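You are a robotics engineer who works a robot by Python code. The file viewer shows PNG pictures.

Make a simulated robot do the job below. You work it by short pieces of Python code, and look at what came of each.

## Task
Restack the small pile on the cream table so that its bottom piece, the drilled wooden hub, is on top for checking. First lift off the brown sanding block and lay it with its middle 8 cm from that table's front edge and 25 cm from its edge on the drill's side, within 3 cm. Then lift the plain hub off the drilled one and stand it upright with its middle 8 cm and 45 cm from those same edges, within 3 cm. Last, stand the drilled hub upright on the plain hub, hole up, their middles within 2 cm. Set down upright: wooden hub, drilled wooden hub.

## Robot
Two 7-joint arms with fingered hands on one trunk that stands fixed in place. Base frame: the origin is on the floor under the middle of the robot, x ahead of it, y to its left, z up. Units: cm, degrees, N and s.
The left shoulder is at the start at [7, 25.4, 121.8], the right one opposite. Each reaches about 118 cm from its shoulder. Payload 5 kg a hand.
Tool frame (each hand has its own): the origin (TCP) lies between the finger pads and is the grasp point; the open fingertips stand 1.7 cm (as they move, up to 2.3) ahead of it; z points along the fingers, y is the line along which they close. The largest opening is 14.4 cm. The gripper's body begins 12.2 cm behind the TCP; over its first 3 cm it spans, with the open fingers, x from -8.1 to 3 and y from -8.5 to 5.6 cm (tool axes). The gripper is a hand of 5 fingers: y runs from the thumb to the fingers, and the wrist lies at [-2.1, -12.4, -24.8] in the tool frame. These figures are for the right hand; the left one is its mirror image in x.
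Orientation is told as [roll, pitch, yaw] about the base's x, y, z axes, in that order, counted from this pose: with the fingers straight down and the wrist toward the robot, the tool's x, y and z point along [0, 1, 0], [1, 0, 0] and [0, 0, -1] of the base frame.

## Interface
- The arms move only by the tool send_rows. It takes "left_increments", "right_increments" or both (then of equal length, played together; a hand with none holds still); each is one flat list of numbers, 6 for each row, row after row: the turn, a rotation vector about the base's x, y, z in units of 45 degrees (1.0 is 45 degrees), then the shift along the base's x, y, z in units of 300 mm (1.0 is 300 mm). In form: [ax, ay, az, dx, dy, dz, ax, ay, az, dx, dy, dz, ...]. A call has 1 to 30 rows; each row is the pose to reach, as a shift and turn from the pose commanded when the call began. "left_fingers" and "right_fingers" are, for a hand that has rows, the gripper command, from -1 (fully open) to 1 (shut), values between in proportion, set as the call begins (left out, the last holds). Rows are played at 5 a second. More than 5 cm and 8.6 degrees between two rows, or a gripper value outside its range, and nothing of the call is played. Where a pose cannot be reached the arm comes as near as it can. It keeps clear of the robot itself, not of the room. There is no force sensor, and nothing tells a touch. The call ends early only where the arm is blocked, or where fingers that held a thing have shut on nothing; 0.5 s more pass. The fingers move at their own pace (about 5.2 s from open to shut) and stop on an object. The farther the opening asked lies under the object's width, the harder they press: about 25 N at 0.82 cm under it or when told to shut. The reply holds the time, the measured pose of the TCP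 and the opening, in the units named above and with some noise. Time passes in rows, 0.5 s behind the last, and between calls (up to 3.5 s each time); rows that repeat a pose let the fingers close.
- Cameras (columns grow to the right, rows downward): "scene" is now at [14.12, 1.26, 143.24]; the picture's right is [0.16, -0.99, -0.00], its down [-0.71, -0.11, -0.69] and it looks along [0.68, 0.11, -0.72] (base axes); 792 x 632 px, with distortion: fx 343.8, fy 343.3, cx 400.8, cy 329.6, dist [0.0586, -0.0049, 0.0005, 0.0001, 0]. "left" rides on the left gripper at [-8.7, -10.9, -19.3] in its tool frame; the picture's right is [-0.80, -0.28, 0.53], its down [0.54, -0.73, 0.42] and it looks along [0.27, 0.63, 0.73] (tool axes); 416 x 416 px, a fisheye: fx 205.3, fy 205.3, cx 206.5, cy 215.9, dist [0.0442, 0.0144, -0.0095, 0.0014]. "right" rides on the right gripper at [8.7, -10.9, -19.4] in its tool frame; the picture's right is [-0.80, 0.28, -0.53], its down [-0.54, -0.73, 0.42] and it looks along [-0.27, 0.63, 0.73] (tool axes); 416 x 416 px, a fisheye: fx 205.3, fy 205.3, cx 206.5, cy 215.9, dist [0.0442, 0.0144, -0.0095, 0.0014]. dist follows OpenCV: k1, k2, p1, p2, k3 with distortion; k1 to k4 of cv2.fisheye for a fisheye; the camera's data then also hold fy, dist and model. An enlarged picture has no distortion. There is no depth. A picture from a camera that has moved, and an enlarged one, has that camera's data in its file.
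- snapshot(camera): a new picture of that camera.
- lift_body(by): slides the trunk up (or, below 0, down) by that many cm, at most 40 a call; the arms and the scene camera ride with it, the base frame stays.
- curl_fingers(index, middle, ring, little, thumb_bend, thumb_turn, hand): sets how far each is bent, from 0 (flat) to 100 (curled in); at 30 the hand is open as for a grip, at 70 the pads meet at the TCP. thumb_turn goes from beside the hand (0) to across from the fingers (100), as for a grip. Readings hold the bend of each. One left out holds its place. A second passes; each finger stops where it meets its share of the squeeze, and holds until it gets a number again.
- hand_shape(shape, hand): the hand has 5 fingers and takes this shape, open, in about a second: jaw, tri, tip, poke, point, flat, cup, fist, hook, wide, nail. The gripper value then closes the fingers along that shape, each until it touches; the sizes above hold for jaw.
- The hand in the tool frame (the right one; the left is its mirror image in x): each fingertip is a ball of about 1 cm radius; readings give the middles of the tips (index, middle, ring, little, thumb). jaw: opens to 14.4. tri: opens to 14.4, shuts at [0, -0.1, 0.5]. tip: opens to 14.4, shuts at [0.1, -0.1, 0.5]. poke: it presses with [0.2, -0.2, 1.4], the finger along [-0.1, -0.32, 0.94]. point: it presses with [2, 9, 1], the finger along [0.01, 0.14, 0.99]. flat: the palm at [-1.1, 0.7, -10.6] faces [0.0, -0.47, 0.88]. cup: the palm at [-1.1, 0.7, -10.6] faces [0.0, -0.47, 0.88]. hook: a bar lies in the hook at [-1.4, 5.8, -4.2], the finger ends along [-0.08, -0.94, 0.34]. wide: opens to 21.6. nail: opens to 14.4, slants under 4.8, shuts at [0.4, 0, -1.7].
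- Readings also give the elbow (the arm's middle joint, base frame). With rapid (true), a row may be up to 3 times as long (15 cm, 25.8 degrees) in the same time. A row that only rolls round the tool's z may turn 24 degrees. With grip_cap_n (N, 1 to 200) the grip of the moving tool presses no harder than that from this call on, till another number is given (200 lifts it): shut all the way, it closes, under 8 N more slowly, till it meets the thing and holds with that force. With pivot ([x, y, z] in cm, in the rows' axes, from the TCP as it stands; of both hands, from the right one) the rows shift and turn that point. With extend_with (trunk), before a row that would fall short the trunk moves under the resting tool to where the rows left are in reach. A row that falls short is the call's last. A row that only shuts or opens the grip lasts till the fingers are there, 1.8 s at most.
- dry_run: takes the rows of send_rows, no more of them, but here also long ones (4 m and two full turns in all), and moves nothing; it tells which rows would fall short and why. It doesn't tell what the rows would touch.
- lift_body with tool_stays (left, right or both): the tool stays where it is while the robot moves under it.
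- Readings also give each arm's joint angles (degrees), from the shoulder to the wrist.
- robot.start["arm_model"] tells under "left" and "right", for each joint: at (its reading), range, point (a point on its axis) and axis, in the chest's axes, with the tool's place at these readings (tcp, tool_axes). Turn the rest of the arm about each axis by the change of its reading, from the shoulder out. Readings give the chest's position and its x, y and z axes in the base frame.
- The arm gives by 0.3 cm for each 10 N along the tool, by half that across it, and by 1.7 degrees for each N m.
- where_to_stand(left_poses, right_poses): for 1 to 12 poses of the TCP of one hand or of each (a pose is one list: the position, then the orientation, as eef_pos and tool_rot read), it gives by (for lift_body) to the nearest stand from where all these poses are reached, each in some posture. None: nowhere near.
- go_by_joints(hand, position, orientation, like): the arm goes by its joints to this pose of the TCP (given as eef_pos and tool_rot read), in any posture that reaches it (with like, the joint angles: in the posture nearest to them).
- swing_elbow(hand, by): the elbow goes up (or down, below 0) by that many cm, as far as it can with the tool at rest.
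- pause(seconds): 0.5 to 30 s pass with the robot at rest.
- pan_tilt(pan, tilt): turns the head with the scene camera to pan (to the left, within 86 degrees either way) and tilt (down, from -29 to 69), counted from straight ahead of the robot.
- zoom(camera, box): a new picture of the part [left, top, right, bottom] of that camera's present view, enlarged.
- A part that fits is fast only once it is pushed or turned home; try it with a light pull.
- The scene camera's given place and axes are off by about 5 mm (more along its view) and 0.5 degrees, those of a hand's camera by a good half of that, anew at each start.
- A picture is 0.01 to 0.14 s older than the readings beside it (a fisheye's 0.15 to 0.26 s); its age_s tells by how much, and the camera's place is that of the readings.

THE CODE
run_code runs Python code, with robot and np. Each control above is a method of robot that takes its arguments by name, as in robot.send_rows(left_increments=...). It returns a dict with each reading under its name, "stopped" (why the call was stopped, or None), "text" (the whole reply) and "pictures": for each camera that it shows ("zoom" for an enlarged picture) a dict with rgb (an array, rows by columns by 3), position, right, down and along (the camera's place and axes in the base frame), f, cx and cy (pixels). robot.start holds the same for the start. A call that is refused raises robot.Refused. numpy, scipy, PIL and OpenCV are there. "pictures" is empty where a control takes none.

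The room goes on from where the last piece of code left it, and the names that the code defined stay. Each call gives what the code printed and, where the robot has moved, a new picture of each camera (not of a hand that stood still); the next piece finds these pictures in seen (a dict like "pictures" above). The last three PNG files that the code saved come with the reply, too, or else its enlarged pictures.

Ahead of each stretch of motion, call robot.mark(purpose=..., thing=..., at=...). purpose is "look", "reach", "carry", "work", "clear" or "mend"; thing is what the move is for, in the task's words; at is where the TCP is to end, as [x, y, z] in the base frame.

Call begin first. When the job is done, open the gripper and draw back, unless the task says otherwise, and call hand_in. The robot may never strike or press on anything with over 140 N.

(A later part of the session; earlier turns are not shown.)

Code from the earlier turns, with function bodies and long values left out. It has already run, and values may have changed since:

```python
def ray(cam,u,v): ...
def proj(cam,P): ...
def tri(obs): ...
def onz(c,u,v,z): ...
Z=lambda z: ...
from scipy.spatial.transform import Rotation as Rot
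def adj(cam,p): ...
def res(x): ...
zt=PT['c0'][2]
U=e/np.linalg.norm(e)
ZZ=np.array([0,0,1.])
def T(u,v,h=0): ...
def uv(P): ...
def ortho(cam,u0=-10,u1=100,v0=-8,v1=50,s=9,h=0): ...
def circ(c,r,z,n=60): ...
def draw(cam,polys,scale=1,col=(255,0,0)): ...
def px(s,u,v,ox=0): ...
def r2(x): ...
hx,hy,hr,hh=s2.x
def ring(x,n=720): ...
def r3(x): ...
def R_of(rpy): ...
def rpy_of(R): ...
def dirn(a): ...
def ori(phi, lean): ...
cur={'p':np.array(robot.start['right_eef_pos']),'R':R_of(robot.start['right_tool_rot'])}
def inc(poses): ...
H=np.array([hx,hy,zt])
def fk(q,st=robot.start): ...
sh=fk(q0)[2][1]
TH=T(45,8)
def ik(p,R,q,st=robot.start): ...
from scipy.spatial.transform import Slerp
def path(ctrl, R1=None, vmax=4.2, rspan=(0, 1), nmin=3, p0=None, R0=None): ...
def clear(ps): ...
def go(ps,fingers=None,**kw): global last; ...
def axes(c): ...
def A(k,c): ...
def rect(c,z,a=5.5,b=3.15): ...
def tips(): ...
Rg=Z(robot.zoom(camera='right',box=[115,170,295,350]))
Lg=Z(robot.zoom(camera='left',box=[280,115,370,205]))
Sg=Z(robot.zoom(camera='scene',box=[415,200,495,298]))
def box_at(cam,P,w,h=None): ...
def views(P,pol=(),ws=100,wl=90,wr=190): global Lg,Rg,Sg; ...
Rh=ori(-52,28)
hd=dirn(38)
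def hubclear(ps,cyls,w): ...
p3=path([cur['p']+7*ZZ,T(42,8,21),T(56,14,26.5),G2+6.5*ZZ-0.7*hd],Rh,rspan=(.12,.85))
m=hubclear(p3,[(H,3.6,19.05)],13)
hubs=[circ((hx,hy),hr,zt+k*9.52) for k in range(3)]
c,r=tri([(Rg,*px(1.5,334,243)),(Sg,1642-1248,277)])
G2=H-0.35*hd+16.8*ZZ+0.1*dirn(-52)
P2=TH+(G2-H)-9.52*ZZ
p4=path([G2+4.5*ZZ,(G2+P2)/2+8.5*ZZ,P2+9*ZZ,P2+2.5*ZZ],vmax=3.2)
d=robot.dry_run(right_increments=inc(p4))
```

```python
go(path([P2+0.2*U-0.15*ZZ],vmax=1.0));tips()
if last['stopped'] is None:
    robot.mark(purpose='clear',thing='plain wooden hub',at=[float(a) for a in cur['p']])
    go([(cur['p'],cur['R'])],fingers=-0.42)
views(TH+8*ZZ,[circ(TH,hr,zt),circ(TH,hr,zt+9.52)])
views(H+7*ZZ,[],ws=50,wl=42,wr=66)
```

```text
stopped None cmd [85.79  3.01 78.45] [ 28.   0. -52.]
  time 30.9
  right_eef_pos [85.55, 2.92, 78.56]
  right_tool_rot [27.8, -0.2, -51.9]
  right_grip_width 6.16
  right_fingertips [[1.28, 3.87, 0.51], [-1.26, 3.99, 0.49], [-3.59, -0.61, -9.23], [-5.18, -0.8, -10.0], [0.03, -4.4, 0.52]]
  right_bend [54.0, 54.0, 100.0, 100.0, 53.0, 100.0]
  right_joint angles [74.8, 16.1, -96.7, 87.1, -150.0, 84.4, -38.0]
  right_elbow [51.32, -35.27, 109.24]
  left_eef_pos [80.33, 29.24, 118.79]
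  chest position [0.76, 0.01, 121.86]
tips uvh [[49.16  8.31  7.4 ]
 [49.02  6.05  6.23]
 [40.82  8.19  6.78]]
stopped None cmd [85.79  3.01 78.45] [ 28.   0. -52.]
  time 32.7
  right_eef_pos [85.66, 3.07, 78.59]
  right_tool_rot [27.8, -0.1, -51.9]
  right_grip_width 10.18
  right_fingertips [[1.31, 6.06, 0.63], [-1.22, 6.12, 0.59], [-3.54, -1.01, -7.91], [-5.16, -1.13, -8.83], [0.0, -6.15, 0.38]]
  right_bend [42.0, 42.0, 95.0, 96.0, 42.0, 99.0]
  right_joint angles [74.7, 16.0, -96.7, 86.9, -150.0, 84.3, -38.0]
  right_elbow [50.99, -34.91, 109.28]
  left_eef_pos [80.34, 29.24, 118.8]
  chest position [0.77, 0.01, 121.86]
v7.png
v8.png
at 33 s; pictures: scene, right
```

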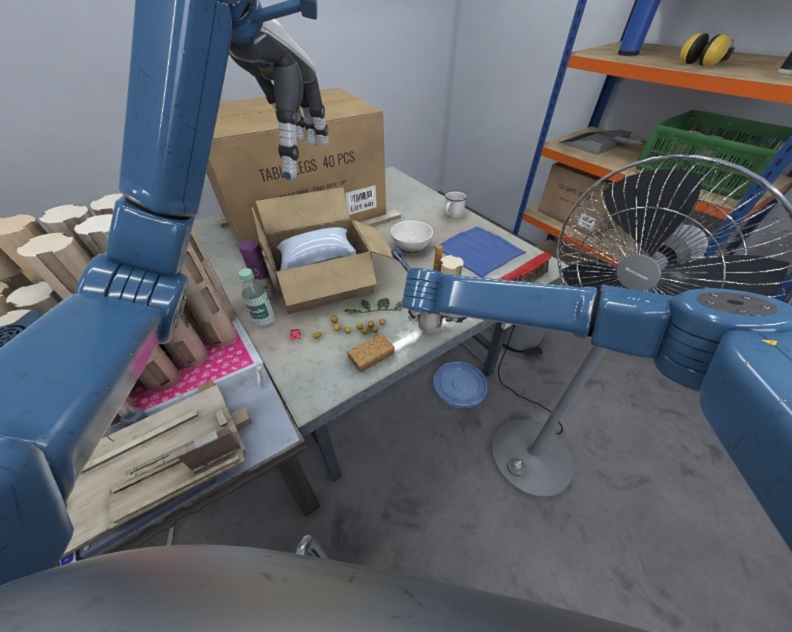

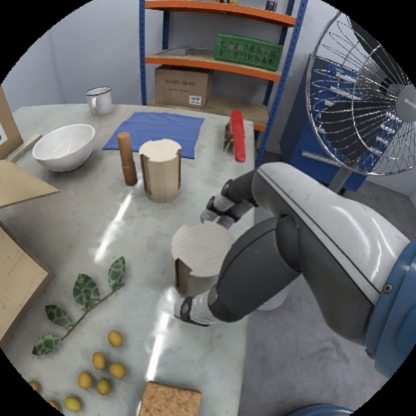

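View /workdir/runs/start0/v7.png

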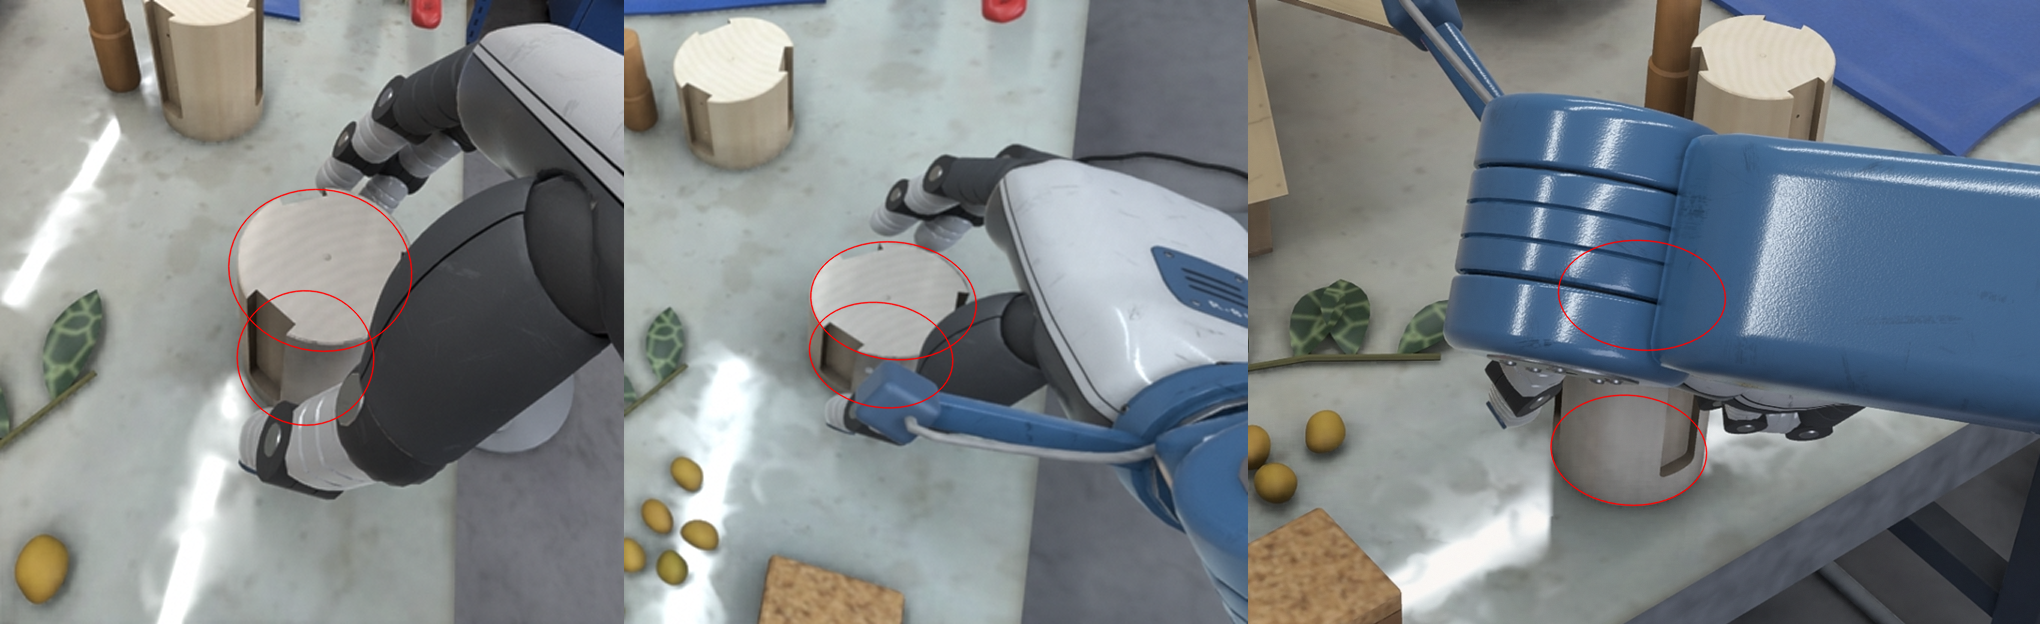

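View /workdir/runs/start0/v8.png

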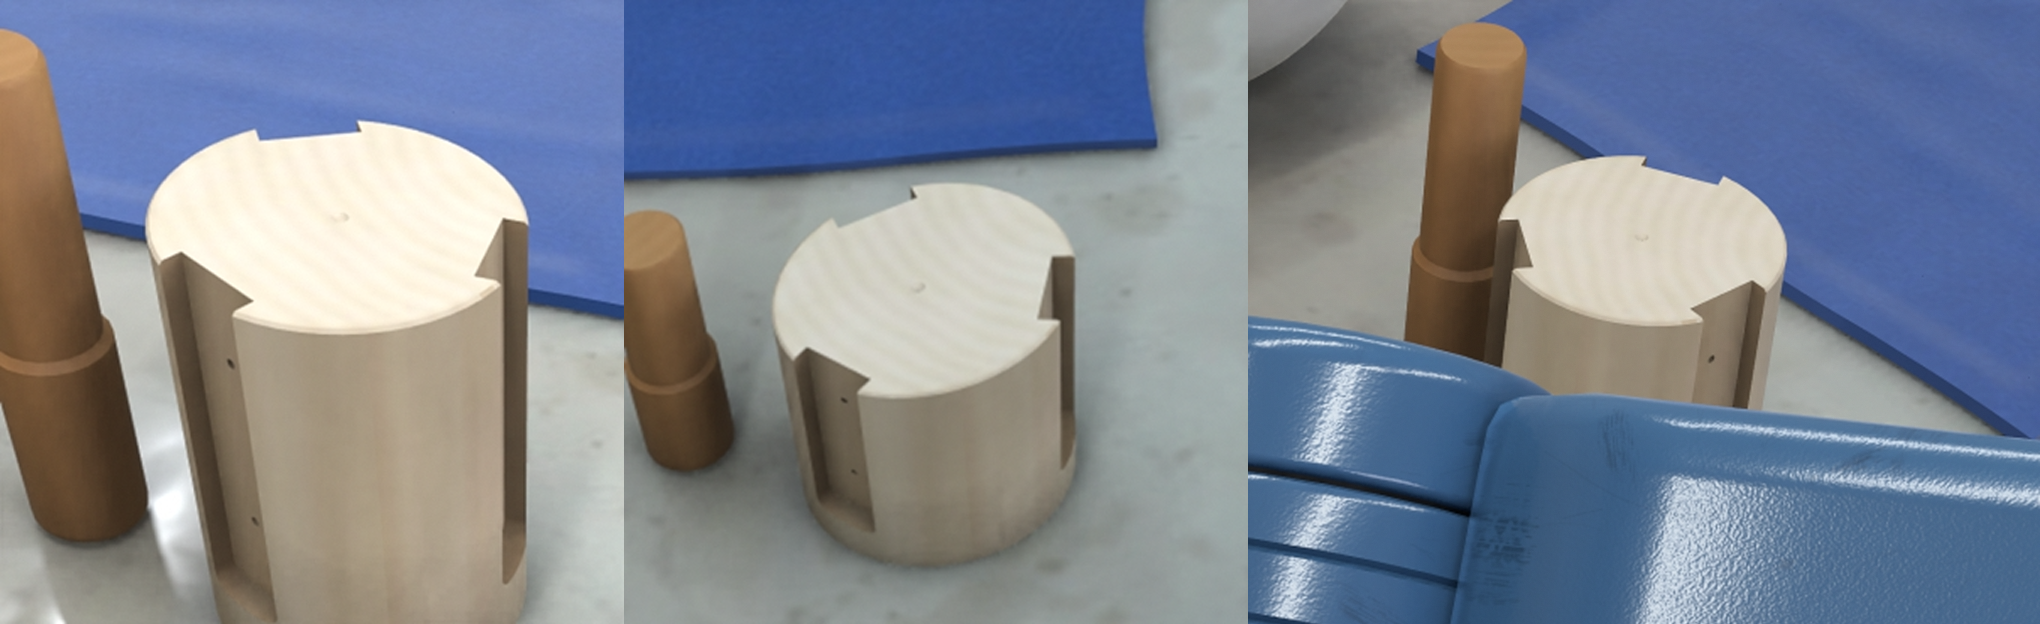

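```python
c,r=tri([(Rg,*px(1.5,341,217)),(Lg,*px(1.5,919,288,624)),(Sg,1641-1248,237)]);print('drilled top',uv(c),r)
G3=G2-9.52*ZZ
p5=path([cur['p']+8.5*ZZ,(cur['p']+G3)/2+9.5*ZZ,G3+8.5*ZZ-0.3*hd,G3],vmax=3.0)
clear(p5);hubclear(p5,[(TH,3.6,9.55),(H,3.6,9.55),(T(61.8,25.2),1.3,11),(T(67,4.7),1.8,8)],10.2)
print(robot.dry_run(right_increments=inc(p5))['text'])
```

```text
drilled top [61.37 18.3   9.45] [0.22, 0.15, 0.17]
fan [16.6 16.4 16.  15.4 14.4 13.  11.5 10.5 10.2 10.  10.2 10.8 11.4 11.9
 12.3 12.4]
left hand [22.1 21.4 20.4 19.4 18.5 17.3 16.9 17.1 17.7 18.8 20.4 21.8 23.1 24.
 24.6 24.9]
[ 0.9  0.9  0.8  1.5  3.2  4.7  5.1  5.7  6.9  8.5  9.3  9.6  9.8  9.9
 10.  10. ]
[8.9 9.  9.  8.9 8.8 8.2 6.8 5.7 4.8 4.3 3.  1.7 1.3 1.1 1.1 1. ]
[17.3 17.3 17.2 16.8 16.2 14.9 12.9 10.9  9.3  8.2  7.1  6.4  6.3  6.3
  6.3  6.3]
[10.8 10.9 11.2 11.6 12.  11.9 10.8  9.9  9.5  9.5  8.3  6.3  4.7  3.6
  3.1  2.9]
every row is in reach
right fingertips at the last pose, as now bent (base frame): [[109.0, -4.9, 78.7], [107.3, -6.3, 77.6], [98.2, -4.4, 84.0], [96.6, -5.5, 84.0], [100.5, 4.0, 78.3]]
at 33 s; pictures: scene
```

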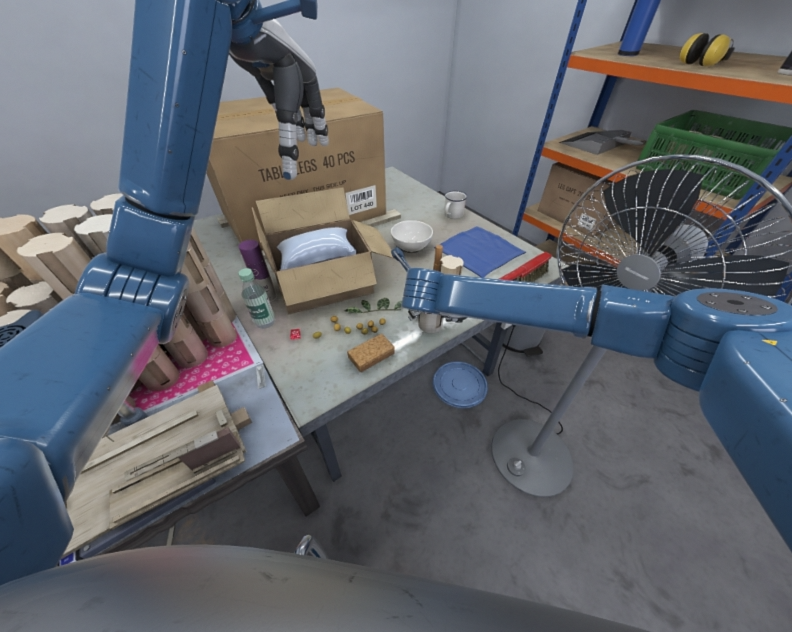

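```python
c0=cur['p'].copy();dd=G3-c0;dd[2]=0
p5=path([c0+4*ZZ,c0+8.5*ZZ+0.04*dd,G3+8.5*ZZ-0.04*dd,G3+4*ZZ,G3],vmax=3.0)
hubclear(p5,[(TH,3.6,9.55),(H,3.6,9.55)],10.8)
robot.mark(purpose='reach',thing='drilled wooden hub',at=[float(a) for a in G3])
go(p5,fingers=-0.5);tips()
views(H+6*ZZ,hubs[:2]+[circ(TH,hr,zt),circ(TH,hr,zt+9.52)],ws=120,wl=110)
```

```text
[ 1.1  1.2  1.2  1.6  3.1  3.9  4.3  4.6  5.5  7.   8.8 10.   9.8  9.8
  9.8  9.8  9.8]
[8.8 8.9 8.9 9.  9.4 8.2 6.7 5.5 4.5 3.9 3.6 3.  1.9 1.4 1.4 1.1 1. ]
stopped None cmd [104.36  -1.08  78.6 ] [ 28.   0. -52.]
  time 36.6
  right_eef_pos [104.21, -0.95, 81.47]
  right_tool_rot [30.1, 5.8, -50.8]
  right_grip_width 11.0
  right_fingertips [[1.18, 6.46, 0.61], [-1.15, 6.41, 0.59], [-3.54, -1.01, -7.91], [-5.07, -1.09, -8.73], [1.42, -7.32, 0.28]]
  right_bend [40.0, 40.0, 95.0, 96.0, 39.0, 94.0]
  right_joint angles [77.0, 7.6, -90.2, 49.3, -138.0, 60.5, -61.1]
  right_elbow [52.68, -27.8, 110.92]
  left_eef_pos [80.18, 29.2, 118.95]
  chest position [0.22, -0.06, 121.65]
tips uvh [[67.6  18.57  9.56]
 [67.24 16.57  8.42]
 [54.01 19.97 11.36]]
v9.png
at 37 s; pictures: scene, right
```

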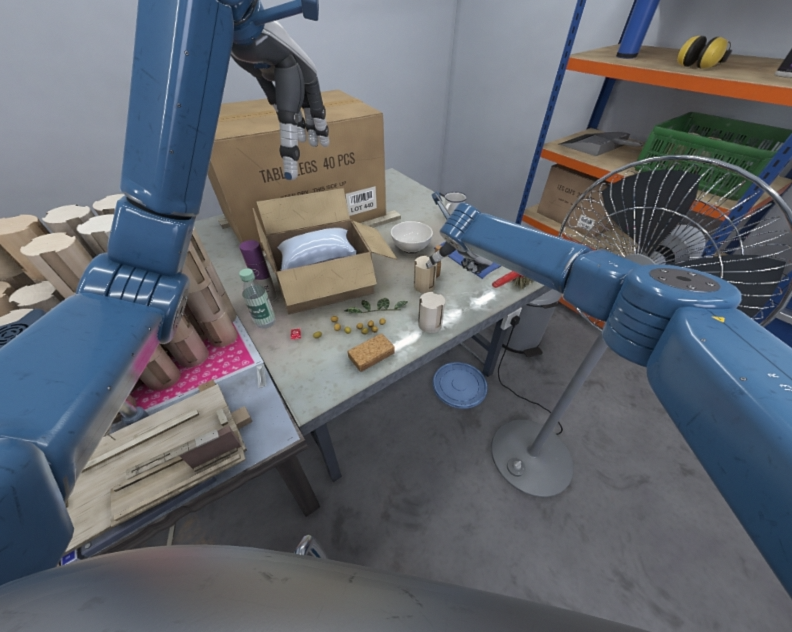

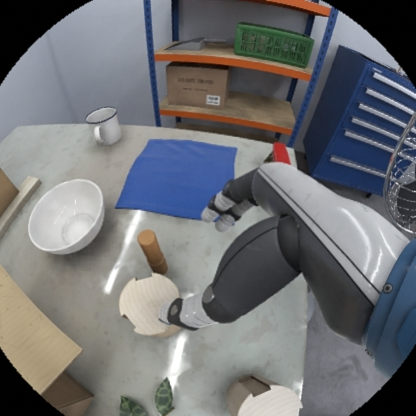

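View /workdir/runs/start0/v9.png

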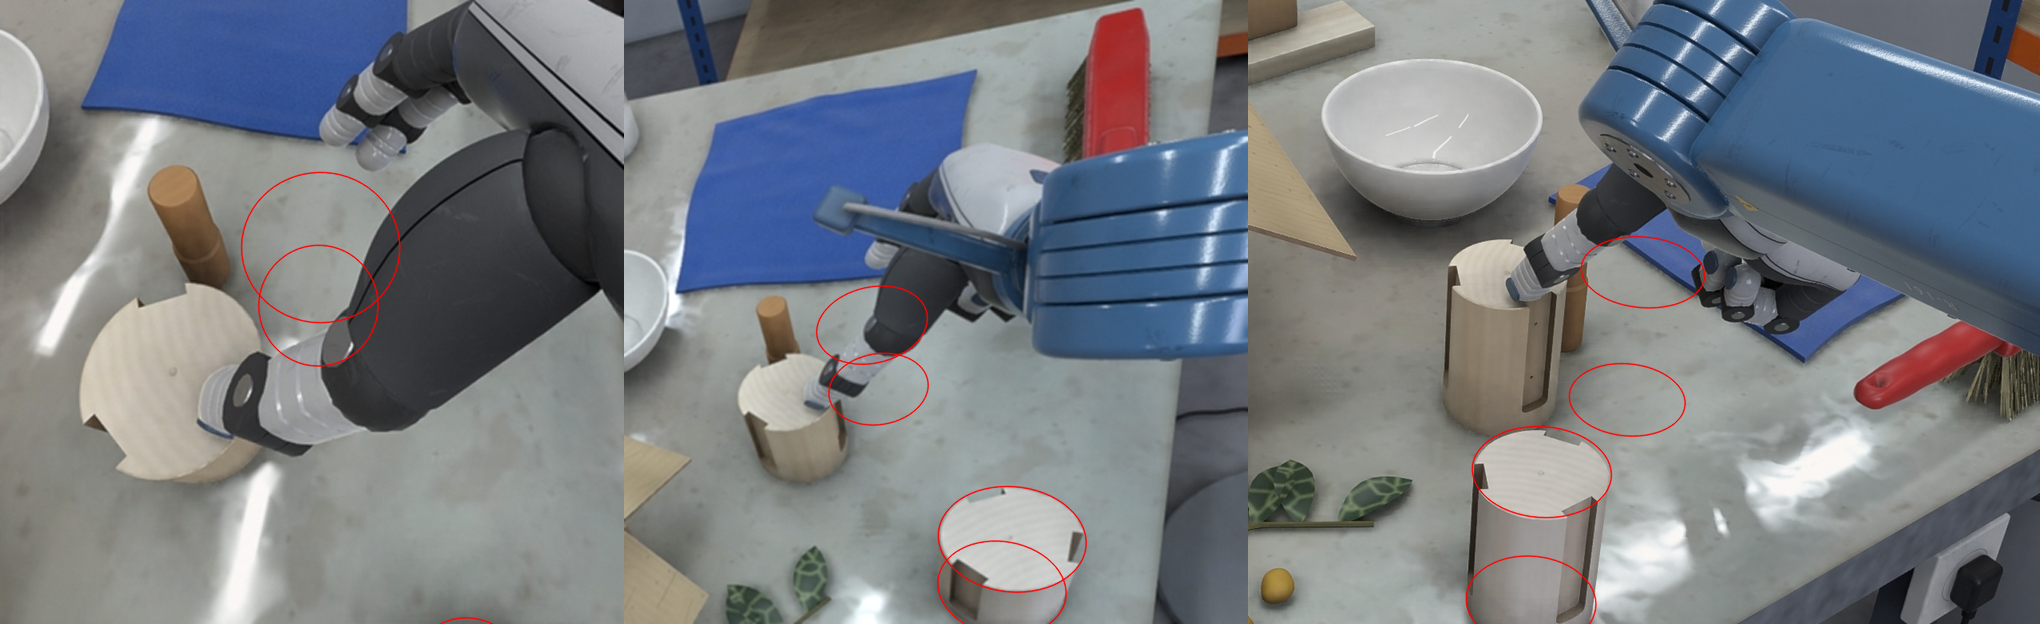

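```python
print(last['text'])
c,r=tri([(Rg,*px(1.5,173,371)),(Lg,*px(1.5,790,393,624)),(Sg,1501-1248,273)]);print('drilled top',uv(c),r)
robot.mark(purpose='mend',thing='drilled wooden hub',at=[float(a) for a in G3+8*ZZ])
go(path([G3+8*ZZ],vmax=1.6));tips()
views(T(54,22,7),[circ(T(61.8,25.22),1.1,zt+11)],ws=90,wl=80,wr=170)
```

```text
time: 36.6
left_eef_pos: [80.18, 29.2, 118.95]
left_tool_rot: [0.1, 0.0, 0.1]
left_grip_width: 14.35
left_shape: jaw
left_bend: [30.0, 30.0, 30.0, 30.0, 30.0, 97.0]
left_fingertips: [[-0.89, 8.08, 0.49], [1.54, 8.18, 0.58], [3.92, 8.3, -0.06], [6.13, 8.02, -2.55], [0.0, -8.35, 0.28]]
left_joint angles: [67.2, 27.0, -20.2, 97.6, 36.9, -115.7, 23.9]
left_elbow: [47.41, 45.64, 108.54]
right_eef_pos: [104.21, -0.95, 81.47]
right_tool_rot: [30.1, 5.8, -50.8]
right_grip_width: 11.0
right_shape: tri
right_bend: [40.0, 40.0, 95.0, 96.0, 39.0, 94.0]
right_fingertips: [[1.18, 6.46, 0.61], [-1.15, 6.41, 0.59], [-3.54, -1.01, -7.91], [-5.07, -1.09, -8.73], [1.42, -7.32, 0.28]]
right_joint angles: [77.0, 7.6, -90.2, 49.3, -138.0, 60.5, -61.1]
right_elbow: [52.68, -27.8, 110.92]
right joints allow a turn about the tool's z of: [20.0, -120.0]
trunk travel left (down, up): [-31.6, 62.4]
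chest position: [0.22, -0.06, 121.65]
chest axes: [[1.0, 0.0002, -0.0021], [-0.0002, 1.0, -0.0002], [0.0021, 0.0002, 1.0]]
head pan, tilt: [9.0, 45.9]
drilled top [54.55 22.73  9.68] [0.15, 0.28, 0.31]
stopped None cmd [104.36  -1.08  86.6 ] [ 28.   0. -52.]
  time 38.7
  right_eef_pos [104.0, -0.92, 86.69]
  right_tool_rot [27.9, -0.1, -51.9]
  right_grip_width 10.84
  right_fingertips [[1.18, 6.46, 0.61], [-1.15, 6.41, 0.59], [-3.54, -1.01, -7.91], [-5.07, -1.09, -8.73], [0.02, -6.5, 0.36]]
  right_bend [40.0, 40.0, 95.0, 96.0, 40.0, 99.0]
  right_joint angles [81.2, 8.0, -92.2, 54.3, -140.0, 68.0, -59.3]
  right_elbow [53.38, -28.49, 114.65]
  left_eef_pos [80.44, 29.22, 118.79]
  chest position [0.83, 0.12, 121.68]
tips uvh [[67.47 18.32 15.4 ]
 [67.18 16.27 14.32]
 [54.47 18.72 15.05]]
v10.png
at 39 s; pictures: scene, right
```

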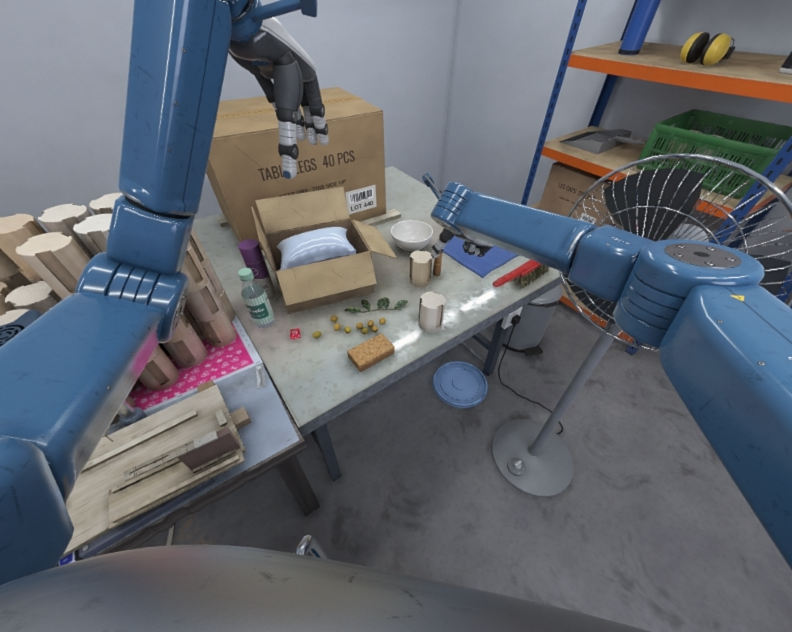

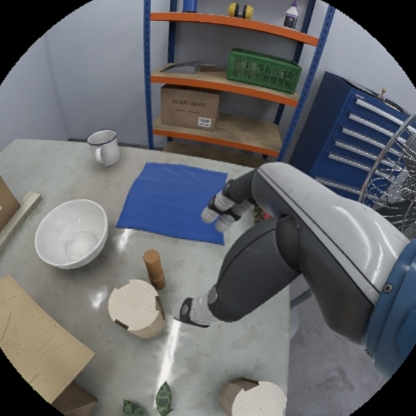

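View /workdir/runs/start0/v10.png

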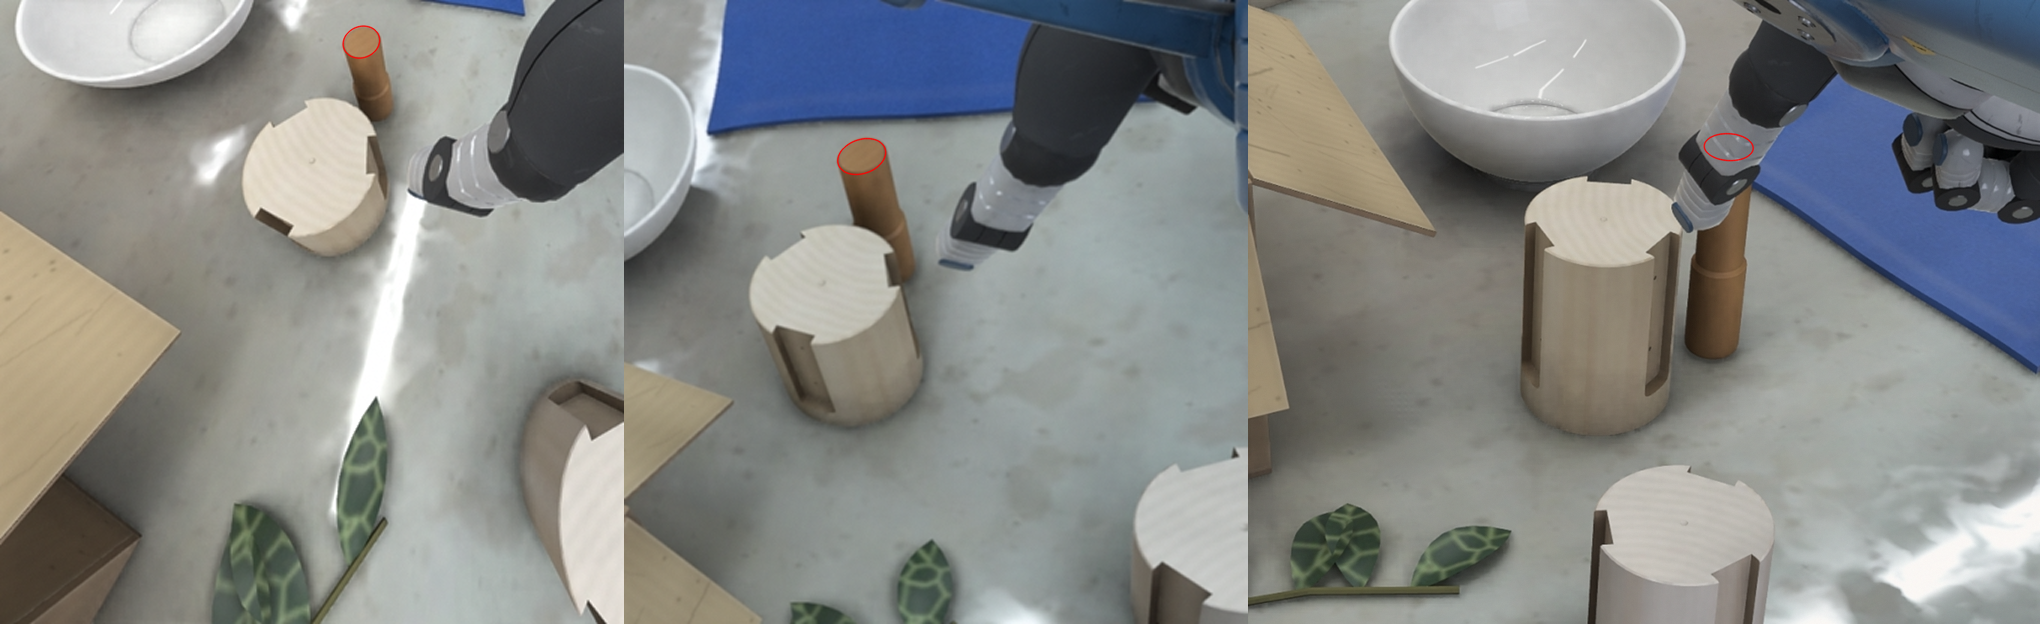

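```python
c,r=tri([(Rg,*px(1.5,312,160)),(Lg,*px(1.5,824,280,624)),(Sg,1604-1248,219)]);print('drilled top',c,uv(c),r)
H2=np.array([c[0],c[1],zt])
for n,cam,pts in[('R',Rg,[px(1.5,*p) for p in[(271,123),(305,102),(375,135),(377,175),(290,237),(254,217)]]),('S',Sg,[(a-1248,b) for a,b in[(1588,177),(1631,180),(1678,234),(1653,258),(1544,251),(1526,226)]])]:
    Q=np.array([onz(cam,*p,c[2]) for p in pts]);m=Q.mean(0);print(n,uv(m),np.degrees(np.arctan2(Q[:,1]-m[1],Q[:,0]-m[0])),np.linalg.norm(Q-m,axis=1))
f,r=tri([(Rg,*px(1.5,180,331)),(Lg,*px(1.5,733,401,624)),(Sg,1435-1248,233)]);print('flap',uv(f),r)
for n,p in(('peg',T(61.8,25.22)),('flap',f),('plain',TH)):
    d=p-H2;print(n,np.linalg.norm(d[:2]),np.degrees(np.arctan2(d[1],d[0])))
views(H2+7*ZZ,[circ(H2,hr,zt),circ(H2,hr,zt+9.52)],ws=150,wl=130,wr=230)
```

```text
drilled top [105.53   8.81  80.96] [55.09 25.71  9.64] [0.09, 0.12, 0.07]
R [54.93 25.63  9.64] [  19.59  -14.32  -99.45 -134.72  139.95  104.06] [3.46 3.49 3.46 3.59 3.52 3.52]
S [54.94 25.54  9.64] [  18.01  -14.6   -99.02 -135.47  139.59  105.71] [3.49 3.48 3.42 3.52 3.55 3.47]
flap [47.44 28.02 10.7 ] [0.05, 0.07, 0.07]
peg 6.724511025766608 -49.29879492508956
flap 7.994513573302867 118.15765284929111
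plain 20.387226466811846 -164.7685298632009
v11.png
at 39 s; pictures: none, as the robot has not moved
```

```python
views(T(54,22,7),[],ws=90,wl=80,wr=170)
pm=np.array(last['right_eef_pos']);Rm=R_of(last['right_tool_rot'])
for n,p,x in[('ring DIP',(1922-1248,178),-4.7),('little DIP',(1958-1248,200),-6.5),('little PIP',(2020-1248,213),-7.2),('little nail',(1942-1248,150),-5.1),('ring nail',(1913-1248,129),-3.5)]:
    o,d=ray(Sg,*p);o=Rm.T@(o-pm);d=Rm.T@d;print(n,o+d*(x-o[0])/d[0])
for n,o in[('thumb IP',[(Rg,*px(1.5,452,180)),(Sg,1718-1248,170)]),('thumb MCP',[(Rg,*px(1.5,535,160)),(Sg,1772-1248,88)])]:
    p,r=tri(o);print(n,Rm.T@(p-pm),r)
H2=T(55.0,25.6)
def ori3(phi,pitch,roll): return R_of([0,0,phi])@Rot.from_euler('x',-pitch,degrees=True).as_matrix()@Rot.from_euler('y',roll,degrees=True).as_matrix()
print(ori3(0,20,0),ori3(-52,0,28)-Rh)
```

```text
v12.png
ring DIP [-4.7  -0.72 -4.98]
little DIP [-6.5  -0.6  -6.13]
little PIP [-7.2   3.03 -4.29]
little nail [-5.1  -1.54 -8.06]
ring nail [-3.5  -1.5  -7.08]
thumb IP [-0.08 -6.68 -1.38] [0.17, 0.17]
thumb MCP [ 0.02 -6.3  -6.9 ] [0.19, 0.19]
[[ 0.    0.94  0.34]
 [ 1.    0.    0.  ]
 [ 0.    0.34 -0.94]] [[0. 0. 0.]
 [0. 0. 0.]
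 [0. 0. 0.]]
at 39 s; pictures: none, as the robot has not moved
```

```python
def hand(w):
    a=w/2+1
    n=['idx','mid','thumb','thIP','thPh','thMCP','rDIP','lDIP','rPIP','lPIP','iDIP','mDIP','iPIP','mPIP','rPh','lPh','cam','wrist']
    return n,np.array([[1.25,a,.6,1.1],[-1.25,a,.6,1.1],[0,-a,.4,1.3],[0,-a-.3,-1.6,1.6],[0,-a-.2,-4,1.6],[0,-6.3,-7,2.1],[-3.7,-.7,-4.9,1.2],[-5.6,-.6,-6,1.2],[-3.9,3.3,-2.9,1.3],[-6.3,3,-4.4,1.3],[1.3,a+1,-1.2,1.2],[-1.3,a+1.1,-1.1,1.2],[1.6,a+1.3,-4,1.3],[-1.3,a+2.3,-3.8,1.3],[-3.9,4,-6,1.4],[-6.3,3.5,-7,1.4],[8.7,-10.9,-19.4,3.5],[-2.1,-12.4,-24.8,7]])
fl=np.array([T(47.4,28,10.7)+(T(52,46.8,10.5)-T(47.4,28,10.7))*a+(T(39,30,13)-T(47.4,28,10.7))*b for a in np.linspace(0,1,20) for b in np.linspace(0,1,10)])
def cl(p,R,w):
    n,Q=hand(w);P=p+Q[:,:3]@R.T;out=[]
    for nm,(c,r,top),i0 in(('hub',(H2,3.55,9.6),0),('peg',(T(61.8,25.22),1.2,11),0),('plain',(TH,3.6,9.6),0)):
        d=(np.hypot(np.maximum(np.linalg.norm(P[:,:2]-c[:2],axis=1)-r,0),np.maximum(P[:,2]-zt-top,0))-Q[:,3]);out.append('%s %.1f(%s)'%(nm,d.min(),n[d.argmin()]))
    d=np.linalg.norm(P[:,None]-fl[None],axis=2).min(1)-Q[:,3];out.append('flap %.1f(%s)'%(d.min(),n[d.argmin()]))
    return ' '.join(out)
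def grasp(phi,pitch,roll,top=8.1):
    R=ori3(phi,pitch,roll);Q=np.array([[1.27,4.3,.5],[-1.27,4.3,.5],[0,-4.5,.43]])@R.T
    m=(Q[0]+Q[1])/4+Q[2]/2;p=H2-m;p[2]=zt+top-Q[:2,2].max();return p,R,(p+Q)[:,2]-zt
qn=np.array(last['right_joint angles'])
for phi in(2.5,12,25,40):
  for pitch in(12,16,20,24):
    for roll in(-15,-5,5):
        p,R,hs=grasp(phi,pitch,roll);dist=np.linalg.norm(p+R@[-2.1,-12.4,-24.8]-sh)
        if dist>89.3: continue
        q=qn.copy();sl=Slerp([0,1],Rot.from_matrix([cur['R'],R]))
        for t in(.33,.66,1): q,er=ik(cur['p']+(p-cur['p'])*t,sl(t).as_matrix(),q)
        print(phi,pitch,roll,'d %.1f'%dist,hs.round(1),cl(p,R,10.8),q[3:].round(),round(er,1))
```

```text
2.5 12 5 d 88.9 [8.1 7.9 6.2] hub 0.5(rPIP) peg -0.6(rPIP) plain 7.7(thMCP) flap 7.0(thPh) [  30. -128.   36. -123.] 0.0
2.5 16 -5 d 89.1 [7.9 8.1 5.6] hub 0.5(rPIP) peg 0.2(rPIP) plain 7.5(thMCP) flap 6.1(thMCP) [  28. -138.   41. -115.] 0.0
2.5 16 5 d 87.9 [8.1 7.9 5.6] hub 0.4(rPIP) peg -0.3(rPIP) plain 7.0(thMCP) flap 7.2(thPh) [  36. -135.   34. -111.] 0.0
2.5 20 -5 d 88.2 [7.9 8.1 5.1] hub 0.3(rPIP) peg 0.4(rPIP) plain 7.0(thMCP) flap 6.2(thMCP) [  34. -145.   41. -104.] 0.0
2.5 20 5 d 87.1 [8.1 7.9 5.1] hub 0.2(rPIP) peg -0.1(rPIP) plain 6.5(thMCP) flap 7.3(thMCP) [  40. -144.   33.  -99.] 0.0
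2.5 24 -5 d 87.6 [7.9 8.1 4.5] hub 0.1(rPIP) peg 0.7(rPIP) plain 6.5(thMCP) flap 6.4(thMCP) [  37. -152.   42.  -95.] 0.0
2.5 24 5 d 86.4 [8.1 7.9 4.5] hub -0.0(rPIP) peg 0.2(rPIP) plain 6.0(thMCP) flap 7.4(thMCP) [  43. -154.   34.  -88.] 0.0
12 12 5 d 89.0 [8.1 7.9 6.2] hub 0.5(rPIP) peg -0.6(rPIP) plain 7.6(thMCP) flap 8.0(iDIP) [  29. -118.   31. -142.] 0.0
12 16 -5 d 88.3 [7.9 8.1 5.6] hub 0.5(rPIP) peg 0.1(rPIP) plain 7.0(thMCP) flap 7.2(thMCP) [  33. -133.   34. -122.] 0.0
12 16 5 d 88.0 [8.1 7.9 5.6] hub 0.4(rPIP) peg -0.5(rPIP) plain 6.9(thMCP) flap 7.9(iDIP) [  35. -125.   26. -127.] 0.0
12 20 -15 d 88.5 [7.5 8.1 4.8] hub 0.6(rPIP) peg 1.0(rPIP) plain 6.7(thMCP) flap 6.3(iPIP) [  32. -145.   40. -112.] 0.0
12 20 -5 d 87.4 [7.9 8.1 5.1] hub 0.3(rPIP) peg 0.2(rPIP) plain 6.5(thMCP) flap 7.1(iPIP) [  38. -142.   33. -109.] 0.0
12 20 5 d 87.1 [8.1 7.9 5.1] hub 0.2(rPIP) peg -0.4(rPIP) plain 6.3(thMCP) flap 7.8(iDIP) [  40. -136.   23. -110.] 0.0
12 24 -15 d 87.8 [7.5 8.1 4.3] hub 0.4(rPIP) peg 1.1(rPIP) plain 6.3(thMCP) flap 6.2(iPIP) [  36. -152.   41. -102.] 0.0
12 24 -5 d 86.7 [7.9 8.1 4.5] hub 0.1(rPIP) peg 0.4(rPIP) plain 6.0(thMCP) flap 7.0(iPIP) [  42. -152.   33.  -98.] 0.0
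12 24 5 d 86.3 [8.1 7.9 4.5] hub -0.0(rPIP) peg -0.2(rPIP) plain 5.9(thMCP) flap 7.7(iDIP) [  43. -151.   23.  -94.] 0.0
25 12 -15 d 89.1 [7.5 8.1 6. ] hub 0.9(rPIP) peg 1.3(rPIP) plain 7.3(thMCP) flap 4.9(iPIP) [  28. -125.   33. -147.] 0.0
25 12 -5 d 89.3 [7.9 8.1 6.2] hub 0.7(rPIP) peg 0.5(rPIP) plain 7.6(thMCP) flap 5.8(iPIP) [  26. -113.   30. -161.] 0.0
25 16 -15 d 88.1 [7.5 8.1 5.4] hub 0.7(rPIP) peg 1.2(rPIP) plain 6.7(thMCP) flap 4.9(iPIP) [  35. -132.   30. -132.] 0.0
25 16 -5 d 88.2 [7.9 8.1 5.6] hub 0.5(rPIP) peg 0.5(rPIP) plain 7.0(thMCP) flap 5.8(iPIP) [  34. -119.   24. -146.] 0.0
25 16 5 d 89.0 [8.1 7.9 5.6] hub 0.4(rPIP) peg -0.5(lPIP) plain 7.3(thMCP) flap 6.3(iDIP) [  29.  -96.   22. -172.] 0.1
25 20 -15 d 87.2 [7.5 8.1 4.8] hub 0.6(rPIP) peg 1.2(rPIP) plain 6.2(thMCP) flap 5.0(iPIP) [  39. -142.   28. -117.] 0.0
25 20 -5 d 87.3 [7.9 8.1 5.1] hub 0.3(rPIP) peg 0.4(lPIP) plain 6.4(thMCP) flap 5.8(iPIP) [  39. -128.   19. -124.] 0.0
25 20 5 d 88.2 [8.1 7.9 5.1] hub 0.2(rPIP) peg -0.7(lPIP) plain 6.8(thMCP) flap 6.3(iDIP) [  34. -105.   18. -163.] 0.0
25 24 -15 d 86.5 [7.5 8.1 4.3] hub 0.4(rPIP) peg 1.1(lPIP) plain 5.8(thMCP) flap 4.9(iPIP) [  43. -154.   29. -103.] 0.0
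25 24 -5 d 86.6 [7.9 8.1 4.5] hub 0.1(rPIP) peg 0.2(lPIP) plain 5.9(thMCP) flap 5.8(iPIP) [  42. -148.   18. -103.] 0.0
25 24 5 d 87.4 [8.1 7.9 4.5] hub -0.0(rPIP) peg -0.9(lPIP) plain 6.3(thMCP) flap 6.3(iDIP) [  38. -144.    3.  -89.] 0.0
40 12 -15 d 89.0 [7.5 8.1 6. ] hub 0.9(rPIP) peg 1.7(lPIP) plain 7.4(thMCP) flap 3.3(iPIP) [  32.  -92.   20. -172.] 0.5
40 16 -15 d 88.0 [7.5 8.1 5.4] hub 0.7(rPIP) peg 1.4(lPIP) plain 6.9(thMCP) flap 3.4(iPIP) [  35. -111.   19. -165.] 0.0
40 20 -15 d 87.3 [7.5 8.1 4.8] hub 0.6(rPIP) peg 1.2(lPIP) plain 5.7(cam) flap 3.5(iPIP) [  39. -135.    6. -106.] 0.0
40 20 -5 d 88.7 [7.9 8.1 5.1] hub 0.3(rPIP) peg 0.4(lPIP) plain 7.2(thMCP) flap 4.3(iDIP) [  41.  -90.   10. -172.] 2.1
40 24 -15 d 86.6 [7.5 8.1 4.3] hub 0.4(rPIP) peg 0.9(lPIP) plain 4.2(cam) flap 3.6(iPIP) [  42. -157.   10. -101.] 0.0
40 24 -5 d 88.1 [7.9 8.1 4.5] hub 0.1(rPIP) peg 0.1(lPIP) plain 6.1(cam) flap 4.4(iDIP) [  35. -154.   -5.  -90.] 0.0
at 39 s; pictures: none, as the robot has not moved
```

```python
for phi in(2.5,8,15,25,33,40):
  for pitch in(13,16,19,22):
    for roll in(-32,-26,-20):
        p,R,hs=grasp(phi,pitch,roll,8.2);dist=np.linalg.norm(p+R@[-2.1,-12.4,-24.8]-sh)
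        if dist>89.2: continue
        q=qn.copy();sl=Slerp([0,1],Rot.from_matrix([cur['R'],R]))
        for t in(.33,.66,1): q,er=ik(cur['p']+(p-cur['p'])*t,sl(t).as_matrix(),q)
        print(phi,pitch,roll,'d %.1f'%dist,hs.round(1),cl(p,R,10.8),q[3:].round(),round(er,1))
```

```text
15 19 -20 d 88.9 [7.4 8.2 5. ] hub 0.8(rPIP) peg 1.4(rPIP) plain 6.8(thMCP) flap 5.7(iPIP) [  30. -145.   41. -117.] 0.0
15 22 -20 d 88.3 [7.4 8.2 4.6] hub 0.7(rPIP) peg 1.5(rPIP) plain 6.5(thMCP) flap 5.6(iPIP) [  33. -150.   41. -109.] 0.0
25 13 -20 d 88.9 [7.4 8.2 5.9] hub 1.1(rPIP) peg 1.7(rPIP) plain 7.1(thMCP) flap 4.6(iPIP) [  29. -132.   35. -139.] 0.0
25 16 -26 d 88.6 [7.1 8.2 5.3] hub 1.1(rPIP) peg 2.1(rPIP) plain 6.6(thMCP) flap 4.1(iPIP) [  31. -142.   37. -127.] 0.0
25 16 -20 d 88.2 [7.4 8.2 5.4] hub 1.0(rPIP) peg 1.6(rPIP) plain 6.6(thMCP) flap 4.6(iPIP) [  34. -137.   34. -129.] 0.0
25 19 -32 d 88.7 [6.9 8.2 4.8] hub 1.0(rPIP) peg 2.6(rPIP) plain 6.4(thMCP) flap 3.7(iPIP) [  31. -150.   41. -119.] 0.0
25 19 -26 d 88.0 [7.1 8.2 4.9] hub 1.0(rPIP) peg 2.1(rPIP) plain 6.3(thMCP) flap 4.1(iPIP) [  35. -147.   37. -118.] 0.0
25 19 -20 d 87.6 [7.4 8.2 5. ] hub 0.8(rPIP) peg 1.6(rPIP) plain 6.3(thMCP) flap 4.6(iPIP) [  37. -144.   33. -119.] 0.0
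25 22 -32 d 88.2 [7.  8.2 4.3] hub 0.9(rPIP) peg 2.6(rPIP) plain 6.1(thMCP) flap 3.7(iPIP) [  34. -155.   42. -111.] 0.0
25 22 -26 d 87.5 [7.2 8.2 4.4] hub 0.8(rPIP) peg 2.1(rPIP) plain 6.0(thMCP) flap 4.1(iPIP) [  38. -153.   38. -110.] 0.0
25 22 -20 d 87.0 [7.4 8.2 4.6] hub 0.7(rPIP) peg 1.6(rPIP) plain 5.9(thMCP) flap 4.6(iPIP) [  40. -151.   33. -109.] 0.0
33 13 -32 d 88.4 [6.9 8.2 5.6] hub 1.2(rPIP) peg 3.0(rPIP) plain 6.5(thMCP) flap 2.8(iPIP) [  32. -140.   35. -135.] 0.0
33 13 -26 d 88.3 [7.1 8.2 5.7] hub 1.2(rPIP) peg 2.5(rPIP) plain 6.7(thMCP) flap 3.2(iPIP) [  33. -134.   32. -140.] 0.0
33 13 -20 d 88.4 [7.4 8.2 5.9] hub 1.1(rPIP) peg 2.0(lPIP) plain 6.9(thMCP) flap 3.6(iPIP) [  33. -126.   29. -147.] 0.0
33 16 -32 d 87.8 [6.9 8.2 5.2] hub 1.1(rPIP) peg 2.9(rPIP) plain 6.2(thMCP) flap 2.8(iPIP) [  36. -146.   35. -125.] 0.0
33 16 -26 d 87.6 [7.1 8.2 5.3] hub 1.1(rPIP) peg 2.4(rPIP) plain 6.3(thMCP) flap 3.2(iPIP) [  37. -140.   30. -129.] 0.0
33 16 -20 d 87.6 [7.4 8.2 5.4] hub 1.0(rPIP) peg 1.9(lPIP) plain 6.5(thMCP) flap 3.7(iPIP) [  37. -132.   26. -135.] 0.0
33 19 -32 d 87.3 [6.9 8.2 4.8] hub 1.0(rPIP) peg 2.8(rPIP) plain 5.9(thMCP) flap 2.8(iPIP) [  39. -152.   35. -117.] 0.0
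33 19 -26 d 87.0 [7.1 8.2 4.9] hub 1.0(rPIP) peg 2.3(lPIP) plain 6.0(thMCP) flap 3.3(iPIP) [  40. -148.   30. -118.] 0.0
33 19 -20 d 87.0 [7.4 8.2 5. ] hub 0.8(rPIP) peg 1.7(lPIP) plain 6.1(thMCP) flap 3.8(iPIP) [  40. -141.   25. -121.] 0.0
33 22 -32 d 86.9 [7.  8.2 4.3] hub 0.9(rPIP) peg 2.8(rPIP) plain 5.7(thMCP) flap 2.9(iPIP) [  41. -158.   36. -108.] 0.0
33 22 -26 d 86.6 [7.2 8.2 4.4] hub 0.8(rPIP) peg 2.2(lPIP) plain 5.7(thMCP) flap 3.3(iPIP) [  42. -156.   30. -109.] 0.0
33 22 -20 d 86.5 [7.4 8.2 4.6] hub 0.7(rPIP) peg 1.6(lPIP) plain 5.7(cam) flap 3.8(iPIP) [  42. -151.   24. -110.] 0.0
40 13 -32 d 87.6 [6.9 8.2 5.6] hub 1.2(rPIP) peg 3.3(rPIP) plain 6.1(cam) flap 2.0(iPIP) [  37. -139.   29. -136.] 0.0
40 13 -26 d 87.8 [7.1 8.2 5.7] hub 1.2(rPIP) peg 2.8(lPIP) plain 6.6(thMCP) flap 2.4(iPIP) [  36. -129.   25. -145.] 0.0
40 13 -20 d 88.2 [7.4 8.2 5.9] hub 1.1(rPIP) peg 2.2(lPIP) plain 7.0(thMCP) flap 2.9(iPIP) [  34. -117.   24. -160.] 0.0
40 16 -32 d 87.0 [6.9 8.2 5.2] hub 1.1(rPIP) peg 3.2(lPIP) plain 5.4(cam) flap 2.0(iPIP) [  40. -146.   28. -125.] 0.0
40 16 -26 d 87.1 [7.1 8.2 5.3] hub 1.1(rPIP) peg 2.6(lPIP) plain 5.7(cam) flap 2.5(iPIP) [  39. -137.   23. -131.] 0.0
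40 16 -20 d 87.5 [7.4 8.2 5.4] hub 1.0(rPIP) peg 2.0(lPIP) plain 6.4(cam) flap 3.0(iPIP) [  38. -123.   19. -144.] 0.0
40 19 -32 d 86.5 [6.9 8.2 4.8] hub 1.0(rPIP) peg 3.0(lPIP) plain 4.7(cam) flap 2.1(iPIP) [  42. -154.   28. -115.] 0.0
40 19 -26 d 86.6 [7.1 8.2 4.9] hub 1.0(rPIP) peg 2.4(lPIP) plain 4.8(cam) flap 2.6(iPIP) [  42. -148.   22. -117.] 0.0
40 19 -20 d 86.9 [7.4 8.2 5. ] hub 0.8(rPIP) peg 1.8(lPIP) plain 5.4(cam) flap 3.1(iPIP) [  40. -136.   15. -121.] 0.0
40 22 -32 d 86.1 [7.  8.2 4.3] hub 0.9(rPIP) peg 2.9(lPIP) plain 4.0(cam) flap 2.2(iPIP) [  44. -163.   29. -106.] 0.0
40 22 -26 d 86.1 [7.2 8.2 4.4] hub 0.8(rPIP) peg 2.2(lPIP) plain 3.9(cam) flap 2.6(iPIP) [  44. -159.   23. -107.] 0.0
40 22 -20 d 86.4 [7.4 8.2 4.6] hub 0.7(rPIP) peg 1.6(lPIP) plain 4.3(cam) flap 3.2(iPIP) [  43. -152.   16. -108.] 0.0
at 39 s; pictures: none, as the robot has not moved
```

```python
G4,R4,hs=grasp(38,11.5,-29,8.15);print(G4,uv(G4),hs,cl(G4,R4,10.8))
p6=path([(cur['p']+G4)/2+[0,0,6.5],G4+10*ZZ,G4+6.8*ZZ],R4,rspan=(0,.97))
for p,R in p6: print(uv(p),cl(p,R,10.8))
clear(p6)
Rz=Rot.from_euler('z',-17.5,degrees=True).as_matrix();R5=Rz@R4;P4=TH+Rz@(G4-H2)+9.52*ZZ
rest=[(G4,R4),(G4+7*ZZ,R4),(G4+14*ZZ,R4),(P4+5*ZZ,R5),(P4,R5),(P4+12*ZZ,R5)]
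print(robot.dry_run(right_increments=inc(p6+rest))['text'])
q=qn.copy()
for p,R in p6[2::3]+rest:
    q,er=ik(p,R,q);print(q.round(),round(er,1))
```

```text
[105.26   8.98  78.44] [54.78 25.64  7.12] [6.94 8.15 5.85] hub 1.2(rPIP) peg 3.0(rPIP) plain 6.6(thMCP) flap 2.3(iPIP)
[61.22 17.97 15.32] hub 4.9(thumb) peg 7.7(idx) plain 10.8(thIP) flap 11.2(thumb)
[61.06 18.15 15.43] hub 4.9(thumb) peg 7.5(idx) plain 10.7(thIP) flap 11.1(thumb)
[60.82 18.44 15.61] hub 4.9(thumb) peg 7.2(idx) plain 10.5(thIP) flap 11.0(thumb)
[60.5  18.83 15.83] hub 4.9(thumb) peg 6.8(idx) plain 10.4(thIP) flap 10.8(thumb)
[60.1 19.3 16.1] hub 4.9(thumb) peg 6.4(idx) plain 10.2(thIP) flap 10.7(thumb)
[59.65 19.84 16.38] hub 5.0(thumb) peg 6.2(idx) plain 10.1(thIP) flap 10.5(thumb)
[59.14 20.44 16.67] hub 5.1(thumb) peg 6.1(idx) plain 9.9(thIP) flap 10.4(thumb)
[58.59 21.1  16.95] hub 5.1(thumb) peg 6.2(idx) plain 9.8(thIP) flap 10.3(thumb)
[58.01 21.79 17.19] hub 5.2(thumb) peg 6.3(mid) plain 9.8(thumb) flap 10.2(thumb)
[57.41 22.51 17.37] hub 5.2(thumb) peg 6.6(mid) plain 9.8(thumb) flap 10.1(thumb)
[56.8  23.24 17.44] hub 5.2(thumb) peg 6.9(mid) plain 9.9(thIP) flap 10.0(thumb)
[56.2  23.95 17.36] hub 5.0(thumb) peg 7.1(mid) plain 9.9(thIP) flap 9.8(thumb)
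[55.66 24.59 17.06] hub 4.7(thumb) peg 7.3(mid) plain 9.9(thIP) flap 9.6(thumb)
[55.25 25.08 16.52] hub 4.2(thumb) peg 7.4(mid) plain 9.8(thIP) flap 9.4(thumb)
[55.   25.38 15.87] hub 3.7(thumb) peg 7.3(mid) plain 9.7(thIP) flap 8.6(idx)
[54.86 25.54 15.24] hub 3.3(thumb) peg 7.3(mid) plain 9.6(thIP) flap 7.5(idx)
[54.81 25.61 14.69] hub 3.0(thumb) peg 7.3(mid) plain 9.5(thIP) flap 6.7(idx)
[54.78 25.64 14.28] hub 2.7(thumb) peg 7.2(thumb) plain 9.5(thIP) flap 6.1(idx)
[54.78 25.64 14.01] hub 2.5(thumb) peg 7.1(mid) plain 9.4(thIP) flap 6.0(idx)
[54.78 25.64 13.92] hub 2.5(thumb) peg 7.0(mid) plain 9.4(thIP) flap 6.0(idx)
fan [10.5 10.8 11.3 12.  12.9 14.1 15.5 17.1 18.9 20.5 21.8 22.7 23.4 23.8
 23.8 23.7 23.5 23.3 23.3 23.3]
left hand [20.5 20.  19.3 18.4 17.5 16.6 15.8 15.1 14.8 14.7 14.9 15.5 16.1 16.
 16.2 16.5 16.8 17.1 17.2 17.3]
every row is in reach
right fingertips at the last pose, as now bent (base frame): [[91.4, 6.7, 100.2], [91.9, 4.7, 101.4], [82.8, 3.5, 108.2], [82.8, 2.4, 109.8], [79.8, 1.3, 98.4]]
[  81.    6.  -94.   51. -140.   65.  -65.] 0.0
[  83.    5.  -97.   51. -141.   62.  -77.] 0.0
[  85.    3. -101.   50. -140.   55.  -94.] 0.0
[  87.    0. -105.   47. -138.   48. -113.] 0.0
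[  86.   -2. -109.   44. -134.   40. -133.] 0.0
[  86.   -3. -111.   42. -130.   35. -146.] 0.0
[  80.   -6. -113.   34. -133.   30. -145.] 0.0
[  86.   -3. -111.   42. -130.   35. -146.] 0.0
[  91.   -1. -110.   47. -126.   38. -149.] 0.0
[  97.   12. -111.   91. -141.   74. -112.] 0.0
[  94.   11. -113.   89. -144.   73. -110.] 0.0
[ 102.   13. -108.   92. -136.   76. -116.] 0.0
at 39 s; pictures: scene
```

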